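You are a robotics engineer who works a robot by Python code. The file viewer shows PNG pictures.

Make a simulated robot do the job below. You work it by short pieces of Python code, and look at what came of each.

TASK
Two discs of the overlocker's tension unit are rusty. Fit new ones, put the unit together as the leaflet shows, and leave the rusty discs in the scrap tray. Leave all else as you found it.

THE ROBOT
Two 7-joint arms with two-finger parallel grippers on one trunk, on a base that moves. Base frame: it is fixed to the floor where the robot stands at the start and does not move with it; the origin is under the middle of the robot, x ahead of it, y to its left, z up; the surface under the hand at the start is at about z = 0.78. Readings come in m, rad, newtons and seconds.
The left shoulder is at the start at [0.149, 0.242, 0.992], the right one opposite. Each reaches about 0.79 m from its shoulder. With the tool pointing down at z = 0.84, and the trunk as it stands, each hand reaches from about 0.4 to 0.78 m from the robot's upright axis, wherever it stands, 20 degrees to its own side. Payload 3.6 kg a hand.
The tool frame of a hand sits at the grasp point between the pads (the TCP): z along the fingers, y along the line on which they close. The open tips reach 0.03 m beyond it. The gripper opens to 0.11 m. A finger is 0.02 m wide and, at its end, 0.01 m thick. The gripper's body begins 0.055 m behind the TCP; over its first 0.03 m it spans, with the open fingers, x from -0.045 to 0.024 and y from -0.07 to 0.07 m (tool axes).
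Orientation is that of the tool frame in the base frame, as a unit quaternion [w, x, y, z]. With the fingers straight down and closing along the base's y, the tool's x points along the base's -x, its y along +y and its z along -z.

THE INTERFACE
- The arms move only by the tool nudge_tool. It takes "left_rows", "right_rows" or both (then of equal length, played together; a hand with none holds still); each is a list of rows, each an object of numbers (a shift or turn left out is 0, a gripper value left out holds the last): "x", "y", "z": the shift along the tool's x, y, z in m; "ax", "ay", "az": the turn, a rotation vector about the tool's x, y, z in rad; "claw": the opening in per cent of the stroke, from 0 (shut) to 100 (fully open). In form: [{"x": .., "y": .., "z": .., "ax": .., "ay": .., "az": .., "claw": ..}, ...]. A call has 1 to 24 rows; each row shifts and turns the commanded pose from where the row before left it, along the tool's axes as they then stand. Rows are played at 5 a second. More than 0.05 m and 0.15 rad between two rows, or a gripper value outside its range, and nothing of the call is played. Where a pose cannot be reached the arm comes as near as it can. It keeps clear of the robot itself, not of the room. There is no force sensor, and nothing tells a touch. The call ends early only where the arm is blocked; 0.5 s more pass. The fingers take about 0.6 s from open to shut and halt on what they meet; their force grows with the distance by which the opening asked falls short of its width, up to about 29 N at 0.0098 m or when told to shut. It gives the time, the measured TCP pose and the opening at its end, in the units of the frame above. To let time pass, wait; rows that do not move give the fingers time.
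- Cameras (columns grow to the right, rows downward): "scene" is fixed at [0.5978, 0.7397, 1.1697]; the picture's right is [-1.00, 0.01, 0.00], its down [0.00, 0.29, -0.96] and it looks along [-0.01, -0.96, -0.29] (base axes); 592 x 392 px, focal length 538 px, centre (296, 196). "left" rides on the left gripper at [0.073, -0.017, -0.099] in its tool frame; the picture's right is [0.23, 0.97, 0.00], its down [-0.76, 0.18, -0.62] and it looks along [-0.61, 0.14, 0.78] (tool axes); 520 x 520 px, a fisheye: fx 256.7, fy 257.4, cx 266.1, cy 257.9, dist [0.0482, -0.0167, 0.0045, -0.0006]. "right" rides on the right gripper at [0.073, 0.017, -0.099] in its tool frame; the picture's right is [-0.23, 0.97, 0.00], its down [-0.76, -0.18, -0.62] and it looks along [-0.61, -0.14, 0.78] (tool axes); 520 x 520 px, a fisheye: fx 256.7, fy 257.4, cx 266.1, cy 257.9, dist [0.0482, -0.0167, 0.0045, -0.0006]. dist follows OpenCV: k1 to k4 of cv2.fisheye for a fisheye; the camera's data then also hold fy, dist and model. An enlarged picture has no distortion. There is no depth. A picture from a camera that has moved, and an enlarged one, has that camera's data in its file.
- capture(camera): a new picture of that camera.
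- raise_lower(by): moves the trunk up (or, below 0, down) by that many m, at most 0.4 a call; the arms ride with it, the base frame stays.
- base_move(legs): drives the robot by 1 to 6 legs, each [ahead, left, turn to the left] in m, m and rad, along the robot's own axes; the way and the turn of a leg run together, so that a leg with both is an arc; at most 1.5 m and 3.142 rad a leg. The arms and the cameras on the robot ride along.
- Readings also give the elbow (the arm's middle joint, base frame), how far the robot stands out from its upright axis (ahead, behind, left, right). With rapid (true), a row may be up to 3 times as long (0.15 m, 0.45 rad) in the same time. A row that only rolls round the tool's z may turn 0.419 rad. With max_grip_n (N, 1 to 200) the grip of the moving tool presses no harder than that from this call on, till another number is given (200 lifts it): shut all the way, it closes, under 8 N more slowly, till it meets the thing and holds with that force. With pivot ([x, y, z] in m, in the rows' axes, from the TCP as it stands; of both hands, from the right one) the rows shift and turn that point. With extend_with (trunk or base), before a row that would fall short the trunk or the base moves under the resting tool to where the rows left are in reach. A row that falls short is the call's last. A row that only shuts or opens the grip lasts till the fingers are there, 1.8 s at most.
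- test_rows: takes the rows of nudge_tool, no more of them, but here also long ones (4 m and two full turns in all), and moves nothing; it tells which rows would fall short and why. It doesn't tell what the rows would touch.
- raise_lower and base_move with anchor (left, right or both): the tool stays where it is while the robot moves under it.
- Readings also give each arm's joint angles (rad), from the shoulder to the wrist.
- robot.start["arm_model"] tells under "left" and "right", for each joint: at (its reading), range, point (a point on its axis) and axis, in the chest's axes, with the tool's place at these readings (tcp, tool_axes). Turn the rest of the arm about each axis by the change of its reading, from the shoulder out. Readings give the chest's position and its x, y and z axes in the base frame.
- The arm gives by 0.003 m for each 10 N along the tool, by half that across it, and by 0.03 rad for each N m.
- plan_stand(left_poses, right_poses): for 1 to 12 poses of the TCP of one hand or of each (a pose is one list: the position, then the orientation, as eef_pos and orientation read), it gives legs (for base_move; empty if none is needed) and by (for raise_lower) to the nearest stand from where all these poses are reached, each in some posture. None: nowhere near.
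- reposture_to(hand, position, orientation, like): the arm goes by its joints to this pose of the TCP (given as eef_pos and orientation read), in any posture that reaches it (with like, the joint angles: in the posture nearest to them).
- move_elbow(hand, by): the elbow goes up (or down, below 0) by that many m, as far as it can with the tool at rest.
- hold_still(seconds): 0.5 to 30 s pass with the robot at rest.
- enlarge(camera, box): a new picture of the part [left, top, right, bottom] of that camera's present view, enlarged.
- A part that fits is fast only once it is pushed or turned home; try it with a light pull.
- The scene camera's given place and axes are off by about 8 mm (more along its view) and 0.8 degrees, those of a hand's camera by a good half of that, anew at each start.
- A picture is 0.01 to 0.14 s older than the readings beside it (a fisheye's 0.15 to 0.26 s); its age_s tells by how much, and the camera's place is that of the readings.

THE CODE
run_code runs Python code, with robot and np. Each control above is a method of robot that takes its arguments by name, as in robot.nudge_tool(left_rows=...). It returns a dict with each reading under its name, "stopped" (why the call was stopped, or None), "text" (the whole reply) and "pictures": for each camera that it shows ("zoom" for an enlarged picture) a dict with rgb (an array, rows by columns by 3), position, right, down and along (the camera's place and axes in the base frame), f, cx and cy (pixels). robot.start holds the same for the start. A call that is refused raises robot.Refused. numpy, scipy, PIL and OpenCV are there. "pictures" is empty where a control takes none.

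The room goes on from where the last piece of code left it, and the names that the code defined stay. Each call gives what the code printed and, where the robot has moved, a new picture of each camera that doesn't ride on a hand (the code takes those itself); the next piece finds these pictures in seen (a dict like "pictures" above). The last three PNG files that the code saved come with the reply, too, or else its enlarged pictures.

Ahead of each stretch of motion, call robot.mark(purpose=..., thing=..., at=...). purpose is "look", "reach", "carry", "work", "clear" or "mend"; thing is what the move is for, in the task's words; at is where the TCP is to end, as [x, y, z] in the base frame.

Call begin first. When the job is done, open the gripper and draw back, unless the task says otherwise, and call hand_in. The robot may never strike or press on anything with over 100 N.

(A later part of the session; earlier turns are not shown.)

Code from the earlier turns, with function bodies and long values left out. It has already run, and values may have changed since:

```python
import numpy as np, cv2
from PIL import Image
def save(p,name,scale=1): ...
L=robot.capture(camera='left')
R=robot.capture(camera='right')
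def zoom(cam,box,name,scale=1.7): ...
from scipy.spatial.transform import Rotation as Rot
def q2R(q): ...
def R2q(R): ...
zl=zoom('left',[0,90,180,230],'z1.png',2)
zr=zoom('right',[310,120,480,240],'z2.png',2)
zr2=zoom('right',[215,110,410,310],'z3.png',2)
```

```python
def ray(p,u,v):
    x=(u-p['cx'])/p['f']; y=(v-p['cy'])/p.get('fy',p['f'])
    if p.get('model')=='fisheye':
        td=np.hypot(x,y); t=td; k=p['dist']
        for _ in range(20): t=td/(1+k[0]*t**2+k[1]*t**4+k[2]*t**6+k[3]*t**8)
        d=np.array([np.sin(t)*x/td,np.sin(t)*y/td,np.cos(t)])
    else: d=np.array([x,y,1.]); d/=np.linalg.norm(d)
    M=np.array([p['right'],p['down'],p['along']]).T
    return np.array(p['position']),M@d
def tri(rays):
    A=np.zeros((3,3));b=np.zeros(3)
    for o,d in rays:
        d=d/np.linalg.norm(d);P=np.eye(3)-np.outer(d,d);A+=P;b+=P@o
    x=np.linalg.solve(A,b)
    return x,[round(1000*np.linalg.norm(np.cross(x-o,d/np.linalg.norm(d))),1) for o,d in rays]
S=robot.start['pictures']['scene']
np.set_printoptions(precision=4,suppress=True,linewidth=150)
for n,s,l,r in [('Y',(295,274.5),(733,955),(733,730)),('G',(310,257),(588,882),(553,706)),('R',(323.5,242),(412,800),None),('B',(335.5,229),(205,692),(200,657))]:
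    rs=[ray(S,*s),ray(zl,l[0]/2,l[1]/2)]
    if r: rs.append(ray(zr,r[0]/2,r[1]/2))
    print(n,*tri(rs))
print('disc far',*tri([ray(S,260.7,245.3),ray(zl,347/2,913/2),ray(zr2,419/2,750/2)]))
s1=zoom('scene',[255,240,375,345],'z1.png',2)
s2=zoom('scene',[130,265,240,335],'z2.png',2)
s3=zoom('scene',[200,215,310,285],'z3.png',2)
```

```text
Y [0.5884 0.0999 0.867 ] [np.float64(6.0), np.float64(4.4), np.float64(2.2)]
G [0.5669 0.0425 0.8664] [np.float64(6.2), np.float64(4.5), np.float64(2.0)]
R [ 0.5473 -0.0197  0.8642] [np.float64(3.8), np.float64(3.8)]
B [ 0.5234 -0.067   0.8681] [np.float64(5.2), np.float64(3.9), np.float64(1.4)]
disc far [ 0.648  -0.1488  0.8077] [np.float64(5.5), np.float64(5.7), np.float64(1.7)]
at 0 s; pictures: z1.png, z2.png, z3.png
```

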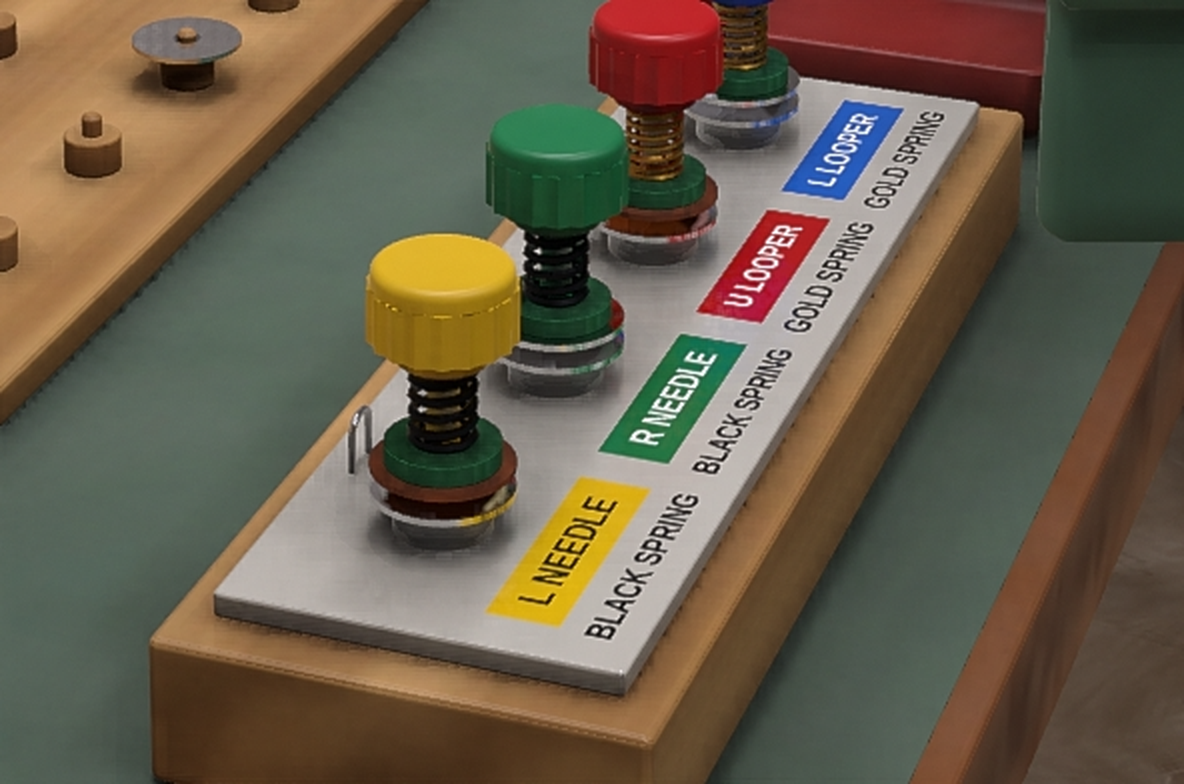

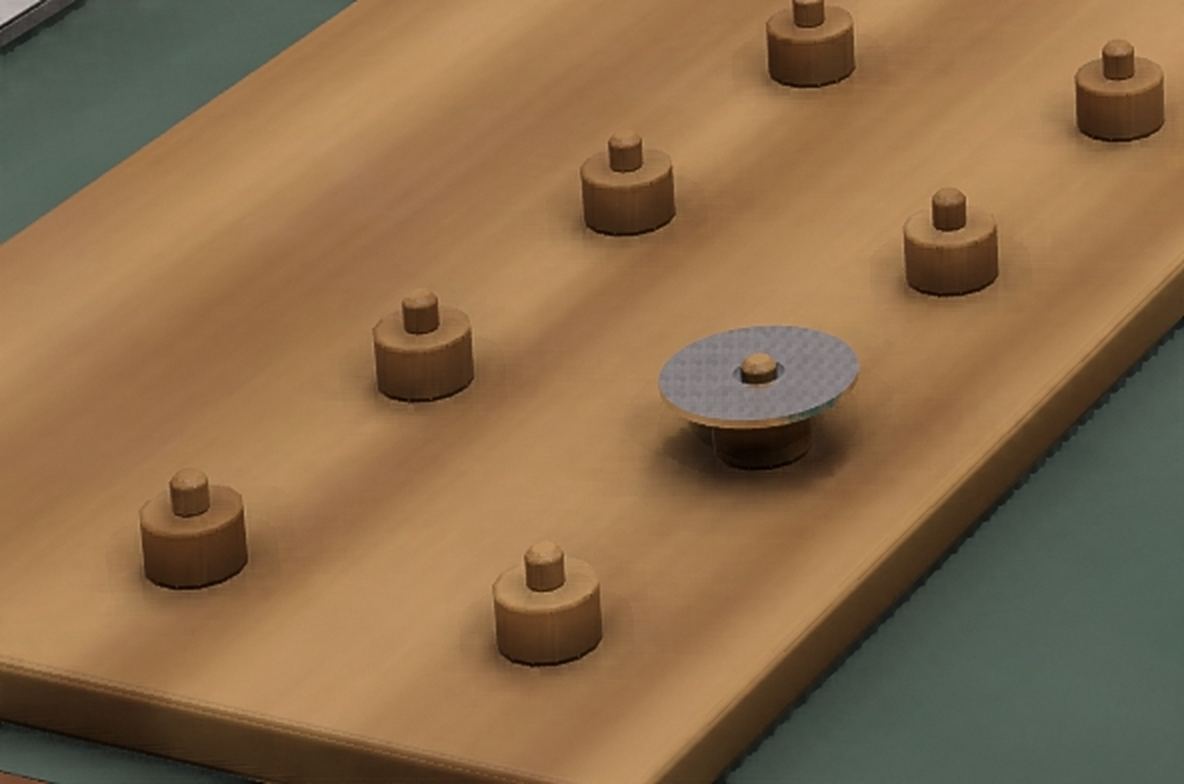

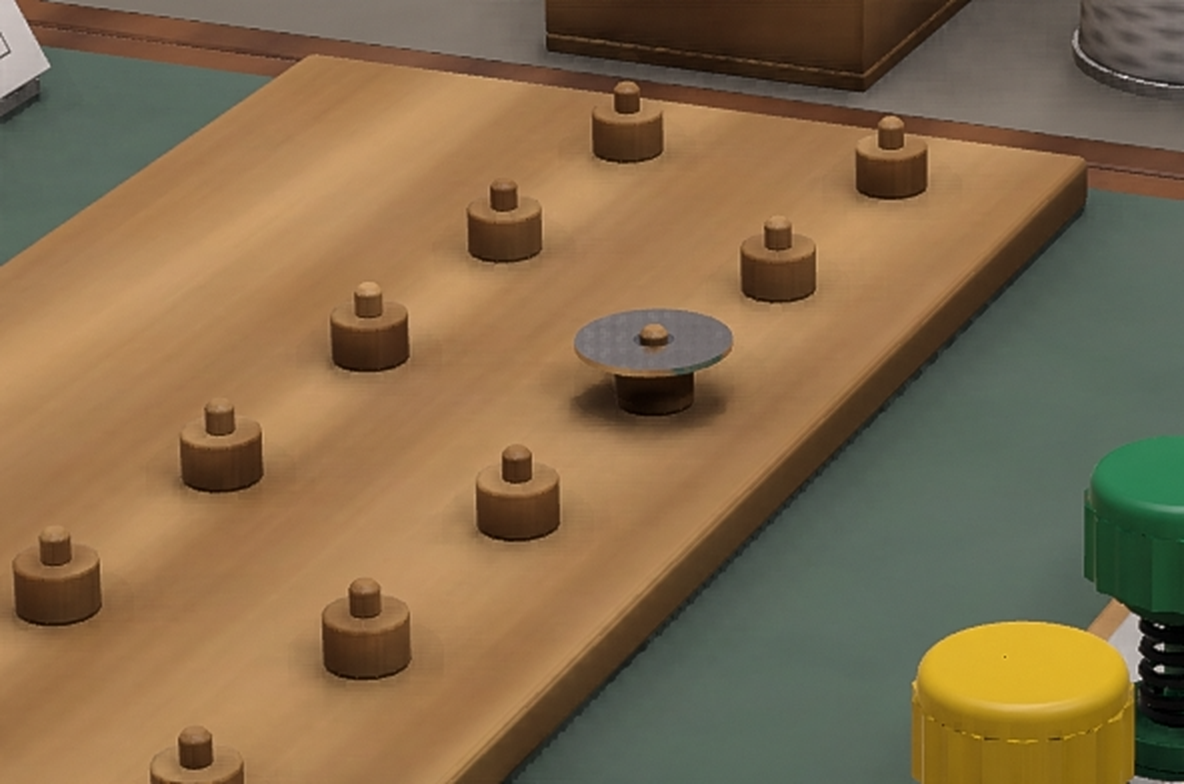

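```python
_=zoom('scene',[0,160,45,190],'z1.png',2)
_=zoom('left',[0,230,110,400],'z2.png',2)
_=zoom('scene',[330,130,440,285],'z3.png',2)
Rr=q2R(robot.start['right_orientation']); pr=np.array(robot.start['right_eef_pos'])
def onplane(p,u,v,n,d0):
    o,d=ray(p,u,v); n=np.array(n,float); t=(d0-n@o)/(n@d); return o+t*d
for uv in [(258,660),(325,645),(420,737),(485,738),(580,833),(780,1000),(640,1035)]:
    X=onplane(zr,uv[0]/2,uv[1]/2,Rr[:,0],Rr[:,0]@pr+0.01); print(uv,Rr.T@(X-pr))
for uv in [(258,660),(255,785),(420,1035)]:
    X=onplane(zr,uv[0]/2,uv[1]/2,Rr[:,1],Rr[:,1]@pr+0.055); print(uv,Rr.T@(X-pr))
```

```text
(258, 660) [0.01   0.0585 0.0243]
(325, 645) [0.01   0.0668 0.0245]
(420, 737) [ 0.01    0.0672 -0.0009]
(485, 738) [ 0.01    0.0726 -0.0035]
(580, 833) [ 0.01    0.072  -0.0218]
(780, 1000) [ 0.01    0.0731 -0.0448]
(640, 1035) [ 0.01    0.0629 -0.0461]
(258, 660) [0.0153 0.055  0.014 ]
(255, 785) [-0.0016  0.055   0.0135]
(420, 1035) [-0.0016  0.055  -0.0324]
at 0 s; pictures: z1.png, z2.png, z3.png
```

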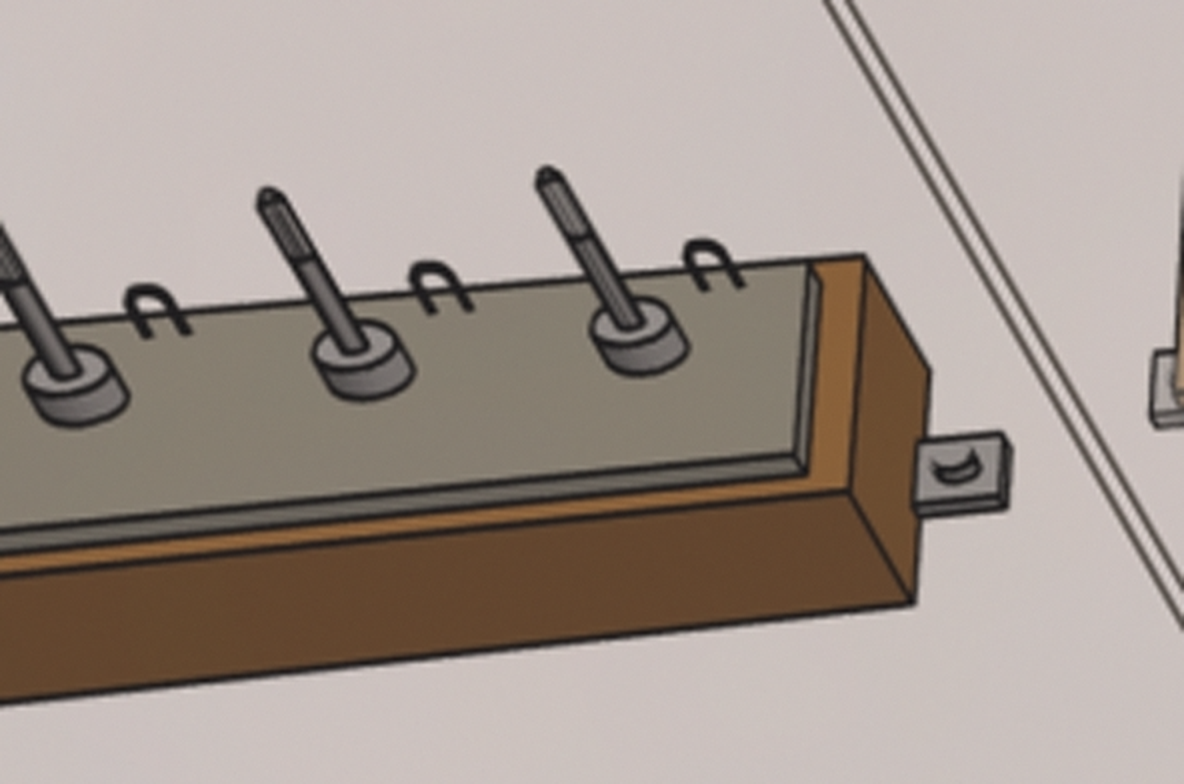

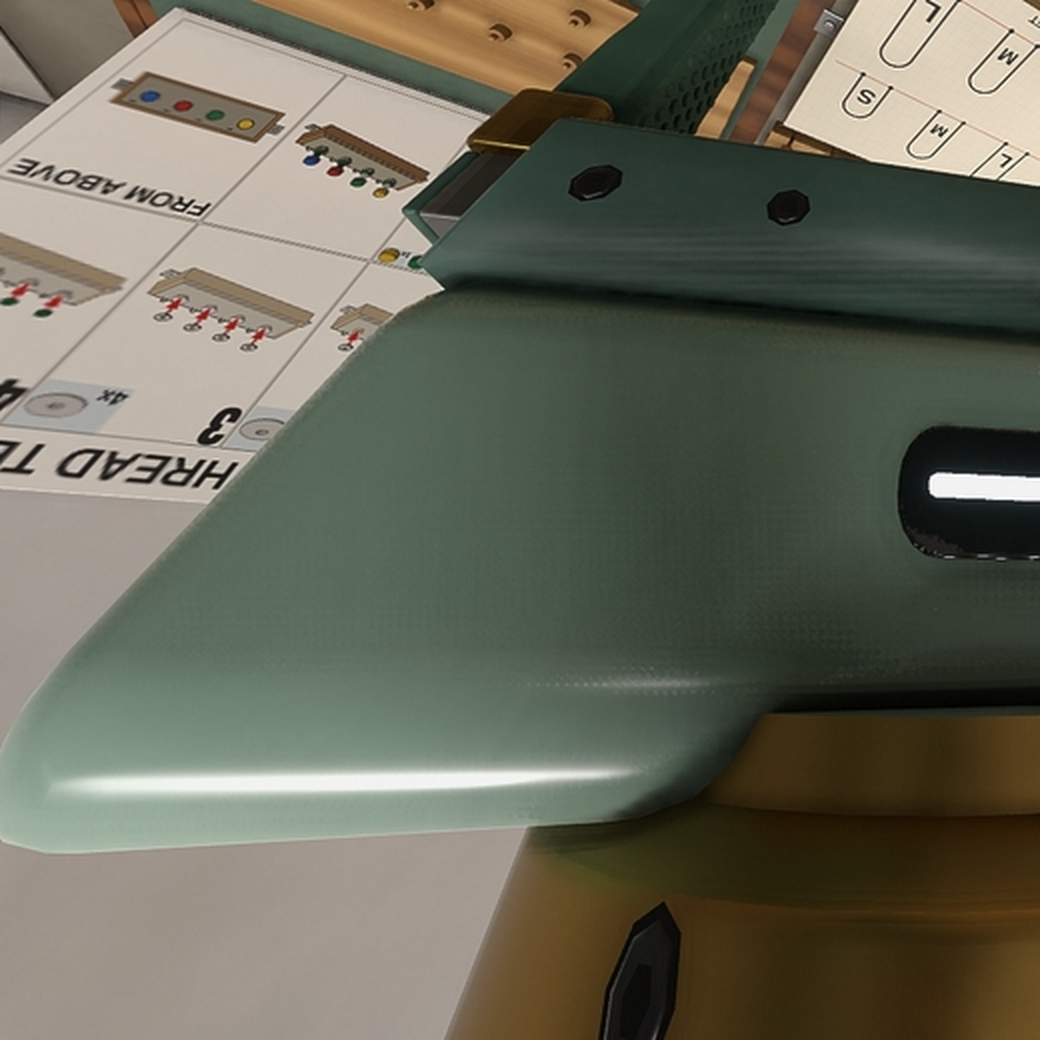

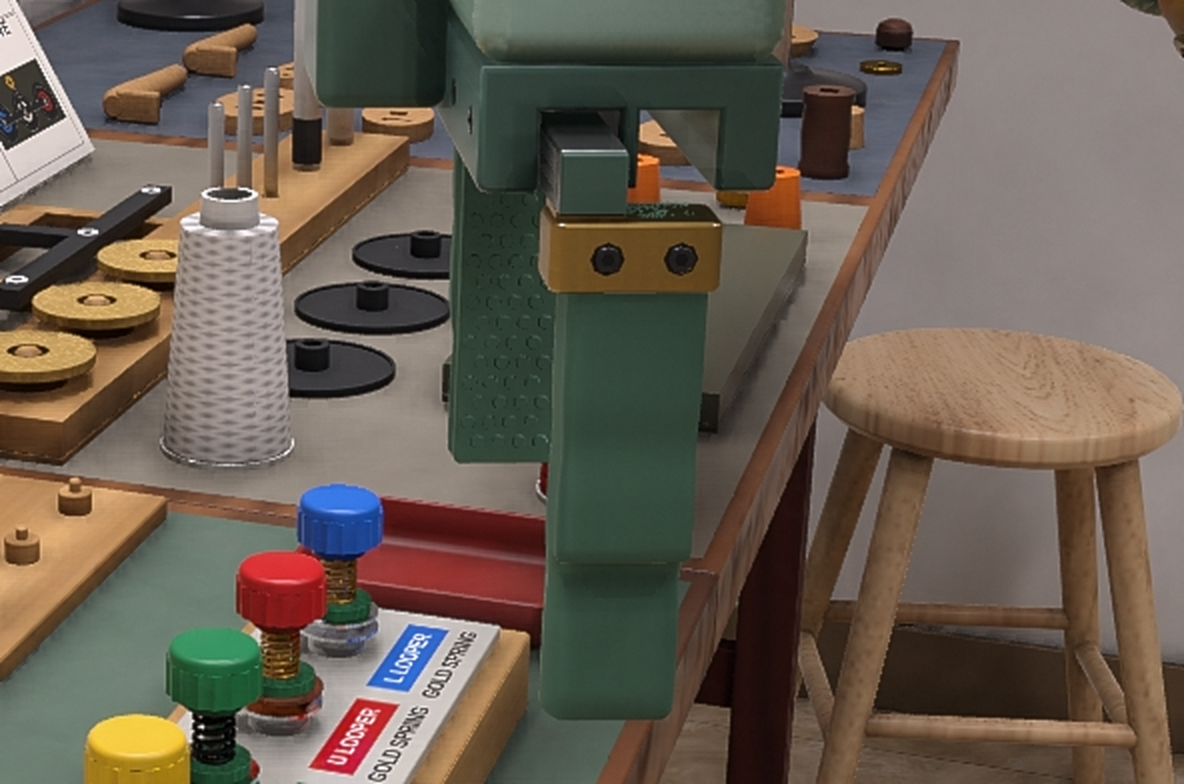

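```python
from scipy.ndimage import map_coordinates, gaussian_filter
from scipy.optimize import least_squares
from PIL import ImageDraw
def samp(img,pts):
    pts=np.asarray(pts,float)
    return np.stack([map_coordinates(img[...,c].astype(float),[pts[...,1]-.5,pts[...,0]-.5],order=1,mode='nearest') for c in range(3)],-1)
def refine_quad(img,quad,w=4,it=3):
    quad=np.array(quad,float)
    for _ in range(it):
        c=quad.mean(0);lines=[]
        for i in range(4):
            a,b=quad[i],quad[(i+1)%4];t=(b-a)/np.linalg.norm(b-a);n=np.array([-t[1],t[0]])
            if n@(a-c)<0:n=-n
            s=np.linspace(-w,w,8*int(w)+1);P=[]
            for f in np.linspace(.12,.88,25):
                p=a+f*(b-a);col=samp(img,p+s[:,None]*n)
                ch=col-col.mean(1,keepdims=True);sig=np.linalg.norm(ch-ch[-4:].mean(0),axis=1)
                hi=sig.max()
                if hi<15: continue
                k=np.where(sig>hi/2)[0].max()
                if k>=len(s)-1: continue
                P.append(p+n*(s[k]+(sig[k]-hi/2)/(sig[k]-sig[k+1])*(s[1]-s[0])))
            P=np.array(P,np.float32)
            vx,vy,x0,y0=cv2.fitLine(P,cv2.DIST_HUBER,0,.01,.01).ravel()
            lines.append(np.cross([x0,y0,1],[x0+vx,y0+vy,1]))
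        q=[np.cross(lines[i-1],lines[i]) for i in range(4)]
        quad=np.array([x[:2]/x[2] for x in q])
    return quad
def overlay(p,name,pts=(),curves=(),scale=2):
    im=Image.fromarray(p['rgb']);im=im.resize((im.width*scale,im.height*scale),Image.LANCZOS);d=ImageDraw.Draw(im)
    for u,v in pts:
        u*=scale;v*=scale;d.line([u-5,v,u+5,v],fill=(255,0,255));d.line([u,v-5,u,v+5],fill=(255,0,255))
    for c in curves:
        for u,v in np.asarray(c)*scale: d.point([u,v],fill=(0,255,255))
    im.save(name)
views=[];obs=[]
def addview(cam,p,pose):
    views.append(dict(cam=cam,p=p,pose=pose));return len(views)-1
CN=['TL','TR','BR','BL']
def addquads(vi,quads,w=4,sig=.4):
    out=[]
    for k,q in quads.items():
        r=refine_quad(views[vi]['p']['rgb'],q,w)
        for c,uv in zip(CN,r): obs.append((vi,k+c,uv[0],uv[1],sig));out.append(uv)
    return out
v0=addview('scene',s1,'S')
o=addquads(v0,{k:np.array(q)/2 for k,q in dict(Y=[(486,611),(579,477),(649,488),(558,627)],G=[(598,451),(681,334),(745,344),(668,463)],R=[(697,313),(767,210),(829,217),(762,322)],B=[(782,190),(845,100),(903,107),(843,199)]).items()},3)
overlay(s1,'z1.png',o)
l1=zoom('left',[8,90,168,190],'t.png');l1=zoom('left',[90,130,170,200],'z2.png',2); l2=zoom('left',[10,92,85,160],'z3.png',2)
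```

```text
at 0 s; pictures: t.png, z2.png, z3.png
```

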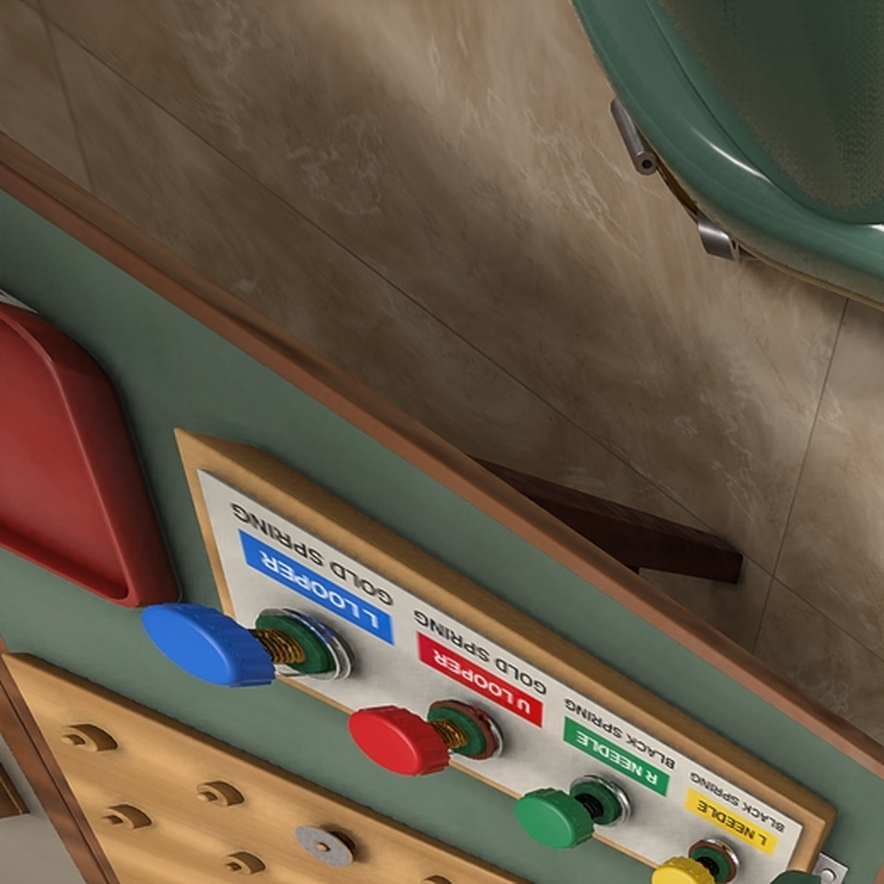

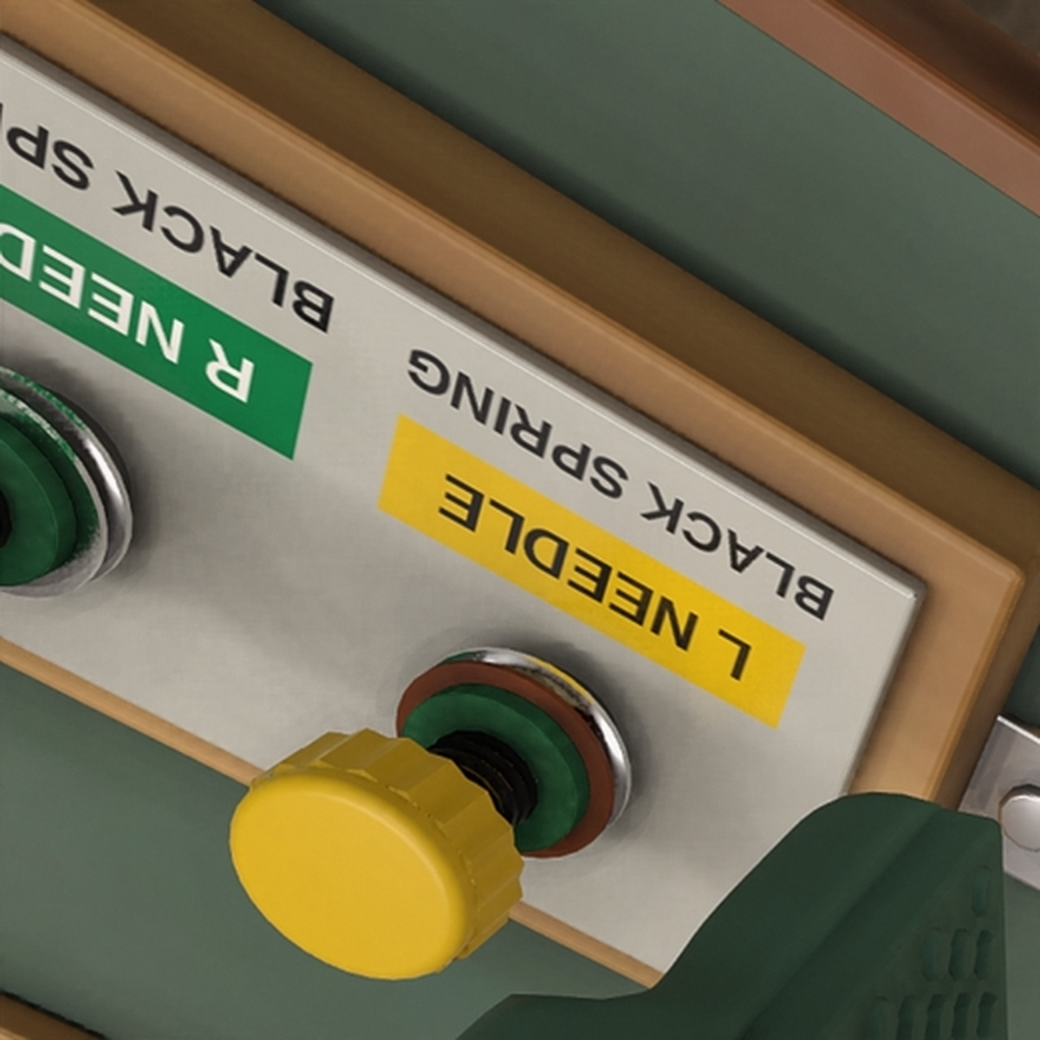

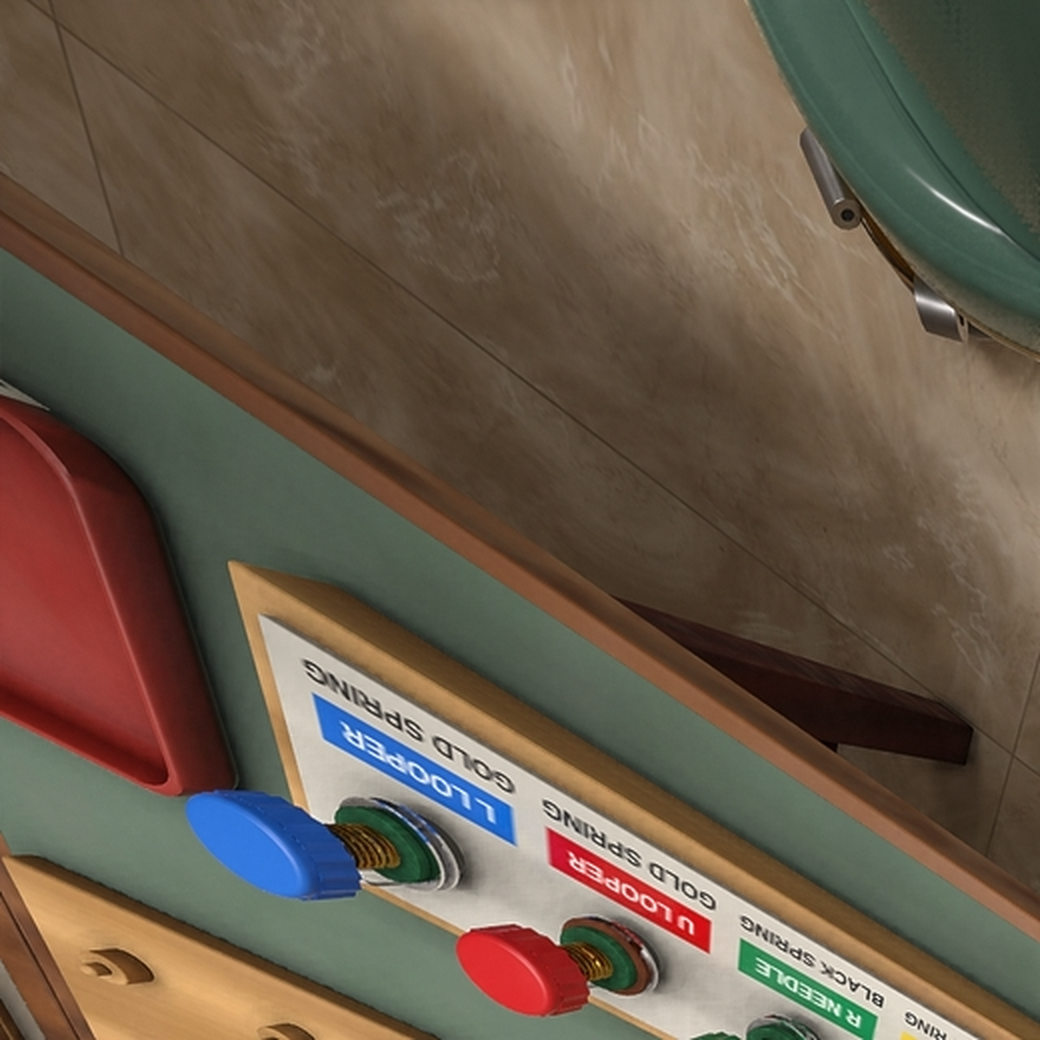

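```python
v1=addview('left',l2,'L0')
o1=addquads(v1,{k:np.array(q)/2 for k,q in dict(R=[(709,953),(549,864),(547,829),(710,921)],B=[(516,846),(319,736),(312,692),(512,807)]).items()},3,.6)
v2=addview('left',l1,'L0')
o2=addquads(v2,{k:np.array(q)/2 for k,q in dict(Y=[(778,729),(379,507),(400,414),(804,647)]).items()},3,.6)
r1=zoom('right',[328,135,420,200],'t.png'); 
v3=addview('right',zr,'R0')
o3=addquads(v3,{k:np.array(q)/2 for k,q in dict(Y=[(737,639),(607,619),(626,584),(760,604)],G=[(581,615),(445,595),(464,559),(600,578)],R=[(419,592),(279,571),(294,533),(436,554)],B=[(251,567),(108,546),(121,507),(266,528)]).items()},4,.5)
overlay(l2,'z1.png',o1);overlay(zr,'z2.png',o3)
P0=dict(ux=.588,uy=.1,uz=.82,psi=-.37,pitch=.06,lw=.05,lh=.014,lo=.028,
        bx=.648,by=-.149,bz=.808,bpsi=-.37,bp=.06,bq=.06)
for c in ('scene','left','right'):
    for i in range(6): P0[f'{c}{i}']=0.
def uax(psi): return np.array([np.cos(psi),np.sin(psi),0]),np.array([-np.sin(psi),np.cos(psi),0])
KI=dict(Y=0,G=1,R=2,B=3)
def stud(k,P=None):
    P=P or PP; ex,ey=uax(P['psi']); return np.array([P['ux'],P['uy'],P['uz']])-KI[k]*P['pitch']*ey
def peg(n,P=None):
    P=P or PP; ex,ey=uax(P['bpsi']); return np.array([P['bx'],P['by'],P['bz']])+(int(n[1])-3)*P['bp']*ey+(n[0]=='b')*P['bq']*ex
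def point(n,P):
    if n[0] in KI and n[1:] in CN:
        ex,ey=uax(P['psi'])
        return stud(n[0],P)-P['lo']*ex+(.5 if n[1]=='T' else -.5)*P['lh']*ex+(.5 if n[2]=='L' else -.5)*P['lw']*ey
    if n[0] in 'ab': return peg(n,P)
    return np.array([P[n+'_x'],P[n+'_y'],P[n+'_z']])
def campose(cam,p,P,pose=None):
    M=np.array([p['right'],p['down'],p['along']]).T
    U,_,Vt=np.linalg.svd(M);M=U@Vt
    c=[P[f'{cam}{i}'] for i in range(6)]
    o=np.array(p['position'])+M@np.array(c[3:]);M=M@Rot.from_rotvec(c[:3]).as_matrix()
    if pose and pose+'_0' in P:
        e=[P[f'{pose}_{i}'] for i in range(6)]
        o=o+np.array(e[3:]);M=Rot.from_rotvec(e[:3]).as_matrix()@M
    return o,M
def projM(o,M,p,X):
    Y=(np.asarray(X)-o)@M
    if p.get('model')=='fisheye':
        r=np.hypot(Y[...,0],Y[...,1]);t=np.arctan2(r,Y[...,2]);k=p['dist'];td=t*(1+k[0]*t**2+k[1]*t**4+k[2]*t**6+k[3]*t**8)
        return np.stack([p['cx']+p['f']*td*Y[...,0]/r,p['cy']+p['fy']*td*Y[...,1]/r],-1)
    return np.stack([p['cx']+p['f']*Y[...,0]/Y[...,2],p['cy']+p.get('fy',p['f'])*Y[...,1]/Y[...,2]],-1)
def proj(cam,p,X,P=None,pose=None):
    return projM(*campose(cam,p,P or PP,pose),p,X)
def cray(cam,p,u,v,P=None,pose=None):
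    o,M=campose(cam,p,P or PP,pose);q=dict(p);q.update(position=o,right=M[:,0],down=M[:,1],along=M[:,2]);return ray(q,u,v)
# peg tips (top of the pin) in the scene
v4=addview('scene',s2,'S');v5=addview('scene',s3,'S')
for n,uv in dict(a8=(544.5,560),a7=(759,369),a6=(948.5,203),a5=(1118,54),b8=(189,486),b7=(420,306),b6=(625,146)).items(): obs.append((v4,n,uv[0]/2,uv[1]/2,.7))
for n,uv in dict(a5=(365,592),a4=(517,458),a3=(654,336),a2=(778,229),a1=(891,127),a6=(196,741),b5=(55,540),b4=(219,412),b3=(368,295),b2=(503,191),b1=(627,93)).items(): obs.append((v5,n,uv[0]/2,uv[1]/2,.7))
v6=addview('right',zr2,'R0');obs.append((v6,'a3',419/2,750/2,1))
v7=addview('left',zl,'L0');obs.append((v7,'a3',347/2,913/2,1))
extra=[]
def solve(P,verbose=True):
    keys=list(P)
    def res(x):
        Q=dict(zip(keys,x));r=[];cp={}
        for vi,n,u,v,s in obs:
            V=views[vi]
            if vi not in cp: cp[vi]=campose(V['cam'],V['p'],Q,V['pose'])
            r+=list((projM(*cp[vi],V['p'],point(n,Q))-[u,v])/s)
        for c,sr,st in (('scene',.009,.006),('left',.005,.003),('right',.005,.003)):
            r+=[Q[f'{c}{i}']/(sr if i<3 else st) for i in range(6)]
        for k in keys:
            if k[0]=='R' and k[-2]=='_' and k[-1].isdigit(): r.append(Q[k]/(.001 if int(k[-1])<3 else .0003))
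        r.append((Q['lo']-.028)/.01)
        for f in extra: r+=list(f(Q))
        return np.array(r)
    s=least_squares(res,[P[k] for k in keys],x_scale=.001,loss='soft_l1',f_scale=2)
    Q=dict(zip(keys,s.x));sd=dict(zip(keys,np.sqrt(np.diag(np.linalg.pinv(s.jac.T@s.jac)))))
    if verbose:
        print('cost',s.cost,'n',len(s.fun));print(' '.join(f'{k}={Q[k]:.4f}({sd[k]*1000:.1f})' for k in keys if not(k[0]=='R' and k[-2]=='_')))
        e=s.fun[:2*len(obs)].reshape(-1,2)
        print('big',[(o[0],o[1],np.round(x*o[4],1)) for o,x in zip(obs,e) if np.abs(x).max()>2.5])
    return Q
PP=solve(P0)
```

```text
cost 11.859661347654669 n 147
ux=0.5944(9.7) uy=0.1001(4.4) uz=0.8149(3.4) psi=-0.3685(3.2) pitch=0.0602(0.5) lw=0.0501(0.4) lh=0.0133(0.1) lo=0.0280(10.0) bx=0.6491(3.0) by=-0.1498(3.4) bz=0.8036(3.6) bpsi=-0.3681(3.4) bp=0.0522(0.4) bq=0.0522(0.5) scene0=-0.0091(1.4) scene1=0.0006(3.2) scene2=0.0020(2.2) scene3=0.0034(3.3) scene4=-0.0023(2.8) scene5=0.0064(5.5) left0=-0.0038(3.9) left1=0.0019(3.2) left2=-0.0005(2.8) left3=0.0036(2.7) left4=0.0023(2.4) left5=0.0011(2.3) right0=0.0011(4.2) right1=-0.0012(3.5) right2=0.0007(3.0) right3=-0.0023(3.1) right4=-0.0006(2.4) right5=0.0003(2.2)
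big []
at 0 s; pictures: t.png, z1.png, z2.png
```

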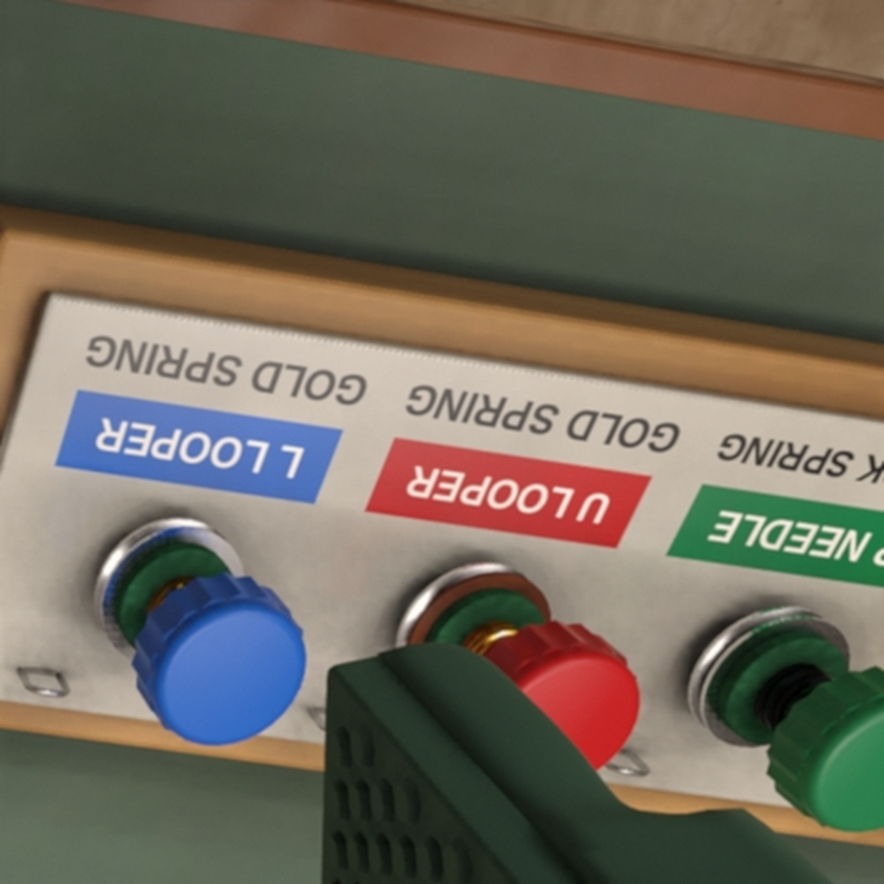

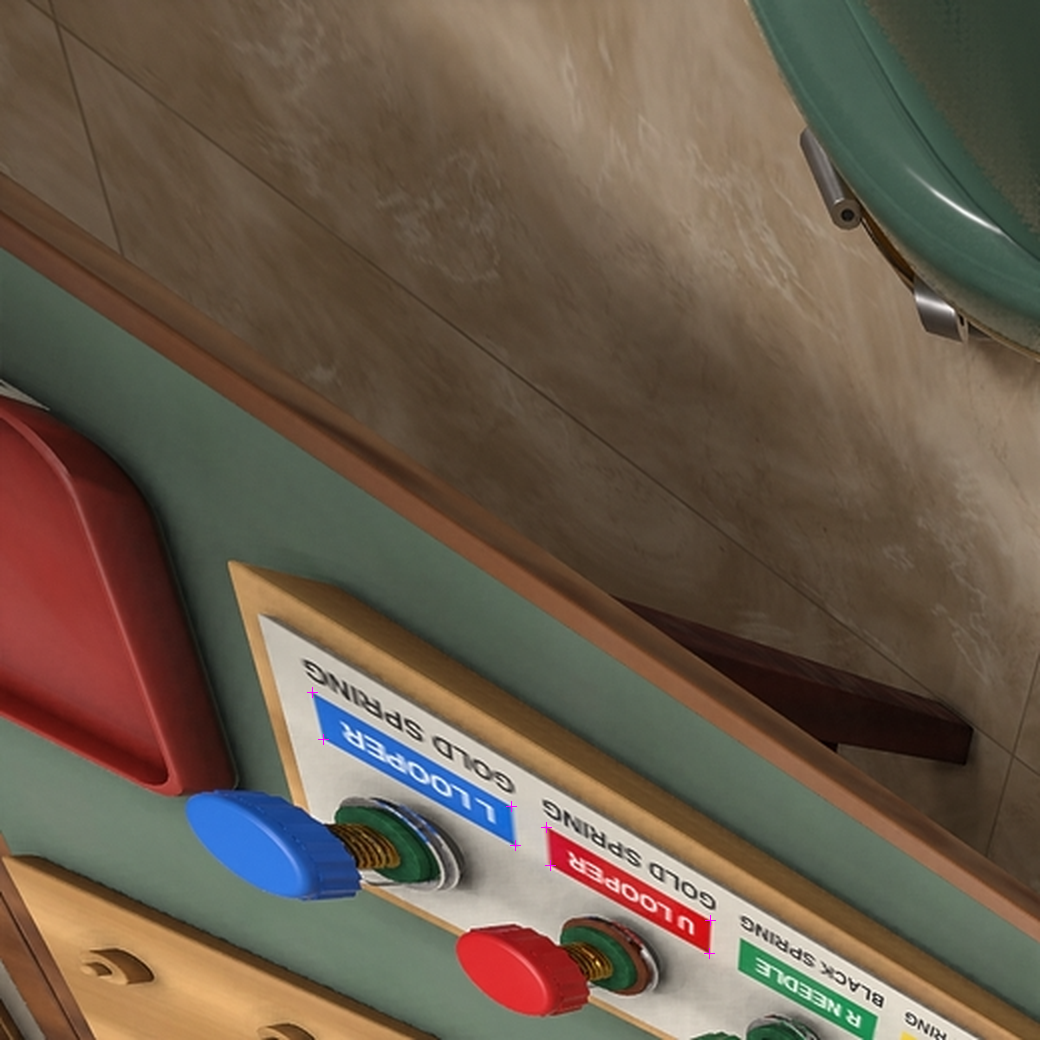

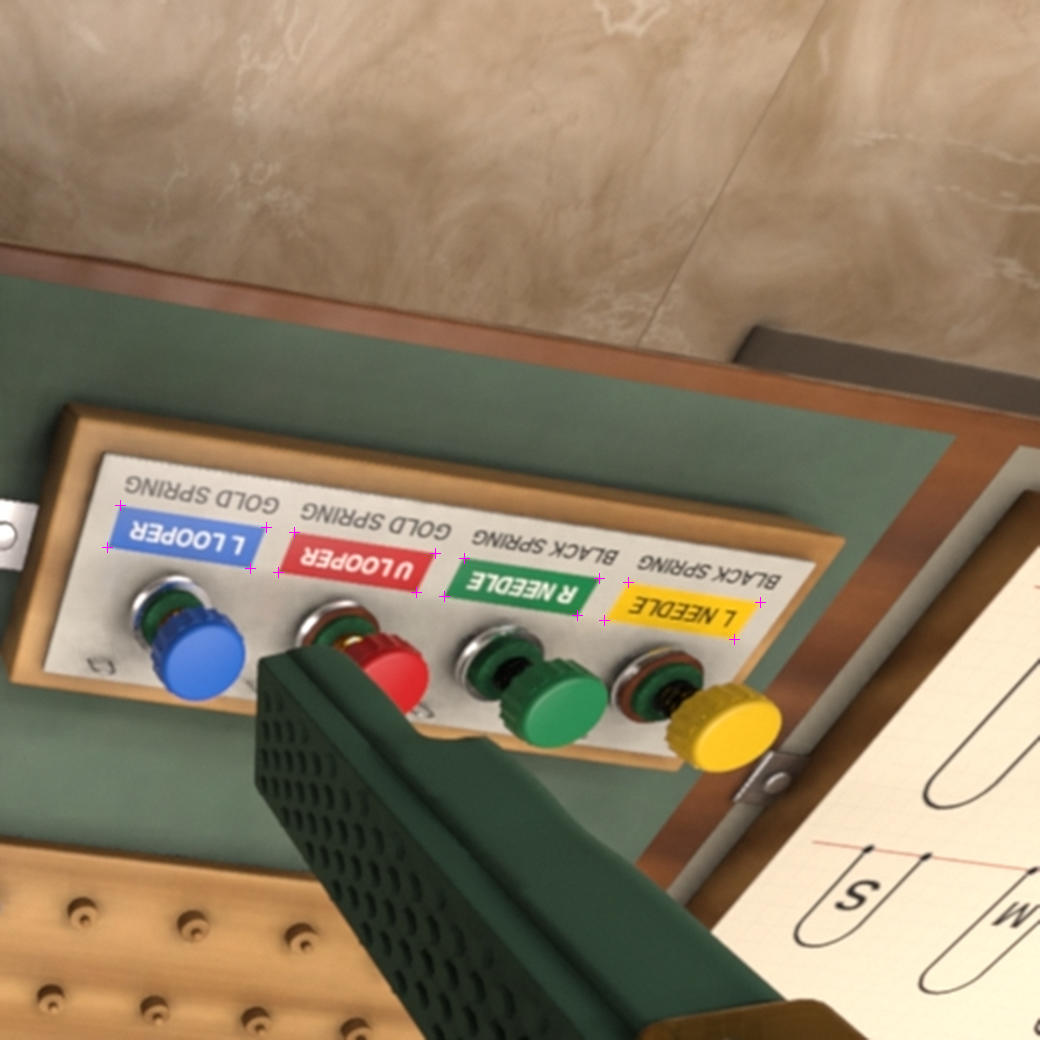

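```python
sY=zoom('scene',[268,268,324,318],'t.png',2)
# stud axis: centre column in the scene picture gives the label offset
from scipy.optimize import brentq
ex,ey=uax(PP['psi'])
f=lambda d: proj('scene',sY,stud('Y')+d*ex+[0,0,.018])[0]*2-577.3
d=brentq(f,-.02,.02);print('dlo',d)
PP['lo']+=d;PP['ux']+=d*ex[0];PP['uy']+=d*ex[1]
C=stud('Y');print(C,PP['lo'])
th=np.linspace(0,2*np.pi,240)
def circ(c,r,h=0): return np.asarray(c)+np.stack([r*np.cos(th),r*np.sin(th),h+0*th],-1)
def fitr(p,C,w,h): return brentq(lambda r: np.ptp(proj('scene',p,circ(C,r,h))[:,0])*2-w,.001,.03)
def fith(p,C,r,v,front=True): return brentq(lambda h: (proj('scene',p,circ(C,r,h))[:,1].max() if front else proj('scene',p,circ(C,r,h))[:,1].min())*2-v,-.03,.1)
for n,w,h,vs in [('knob',324,.045,[226,342]),('knobcap',308,.05,[226]),('hub',200,.035,[357]),('spring',150,.025,[513]),('felt',251,.02,[545,585]),('disc',312,.015,[603,616,652,668]),('boss',215,0,[697,715])]:
    r=fitr(sY,C,w,h);print(n,'dia',round(2000*r,1),[round(1000*fith(sY,C,r,v),1) for v in vs])
print('knob top',fith(sY,C,.011,52,False))
sD=zoom('scene',[175,283,225,316],'t.png',2)
C=peg('a7');print(C,proj('scene',sD,C)*2)
r=fitr(sD,C,439,0);print('disc',2*r,fith(sD,C,r,465),fith(sD,C,r,485),fith(sD,C,r,257,False))
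print('hole',2*fitr(sD,C,114,0),'pin',2*fitr(sD,C,80,0)); r=fitr(sD,C,216,-.01);print('shoulder',2*r,fith(sD,C,r,574))
C=peg('a8');r=fitr(s2,C,107,-.005);print('a8',2*r,fith(s2,C,r,612),fith(s2,C,r,664),fith(s2,C,0.0001,541))
cs=[proj('left',l1,circ(stud('Y'),r,h)) for r,h in [(.014,.0145),(.011,.019),(.014,.008)]]
overlay(l1,'z2.png',curves=cs)
```

```text
dlo -0.004355668568399074
[0.5903 0.1017 0.8149] 0.02364432801462716
knob dia 26.7 [47.2, 36.9]
knobcap dia 25.3 [46.9]
hub dia 16.5 [32.9]
spring dia 12.5 [17.5]
felt dia 20.9 [16.9, 13.2]
disc dia 26.0 [13.0, 11.8, 8.5, 7.0]
boss dia 18.0 [2.1, 0.4]
knob top 0.0511108604707986
[0.7243 0.0449 0.8036] [604.1591 356.1423]
disc 0.025964544577374397 -0.00022588666656985645 -0.0015450132102045762 -0.0001983107352572976
hole 0.006743384175551122 pin 0.004732239067880137
shoulder 0.012827842541423844 -0.011078030533982423
a8 0.013021320863387562 -0.003537904206796471 -0.010785964047574 0.0026294891921802613
at 0 s; pictures: t.png, z2.png
```

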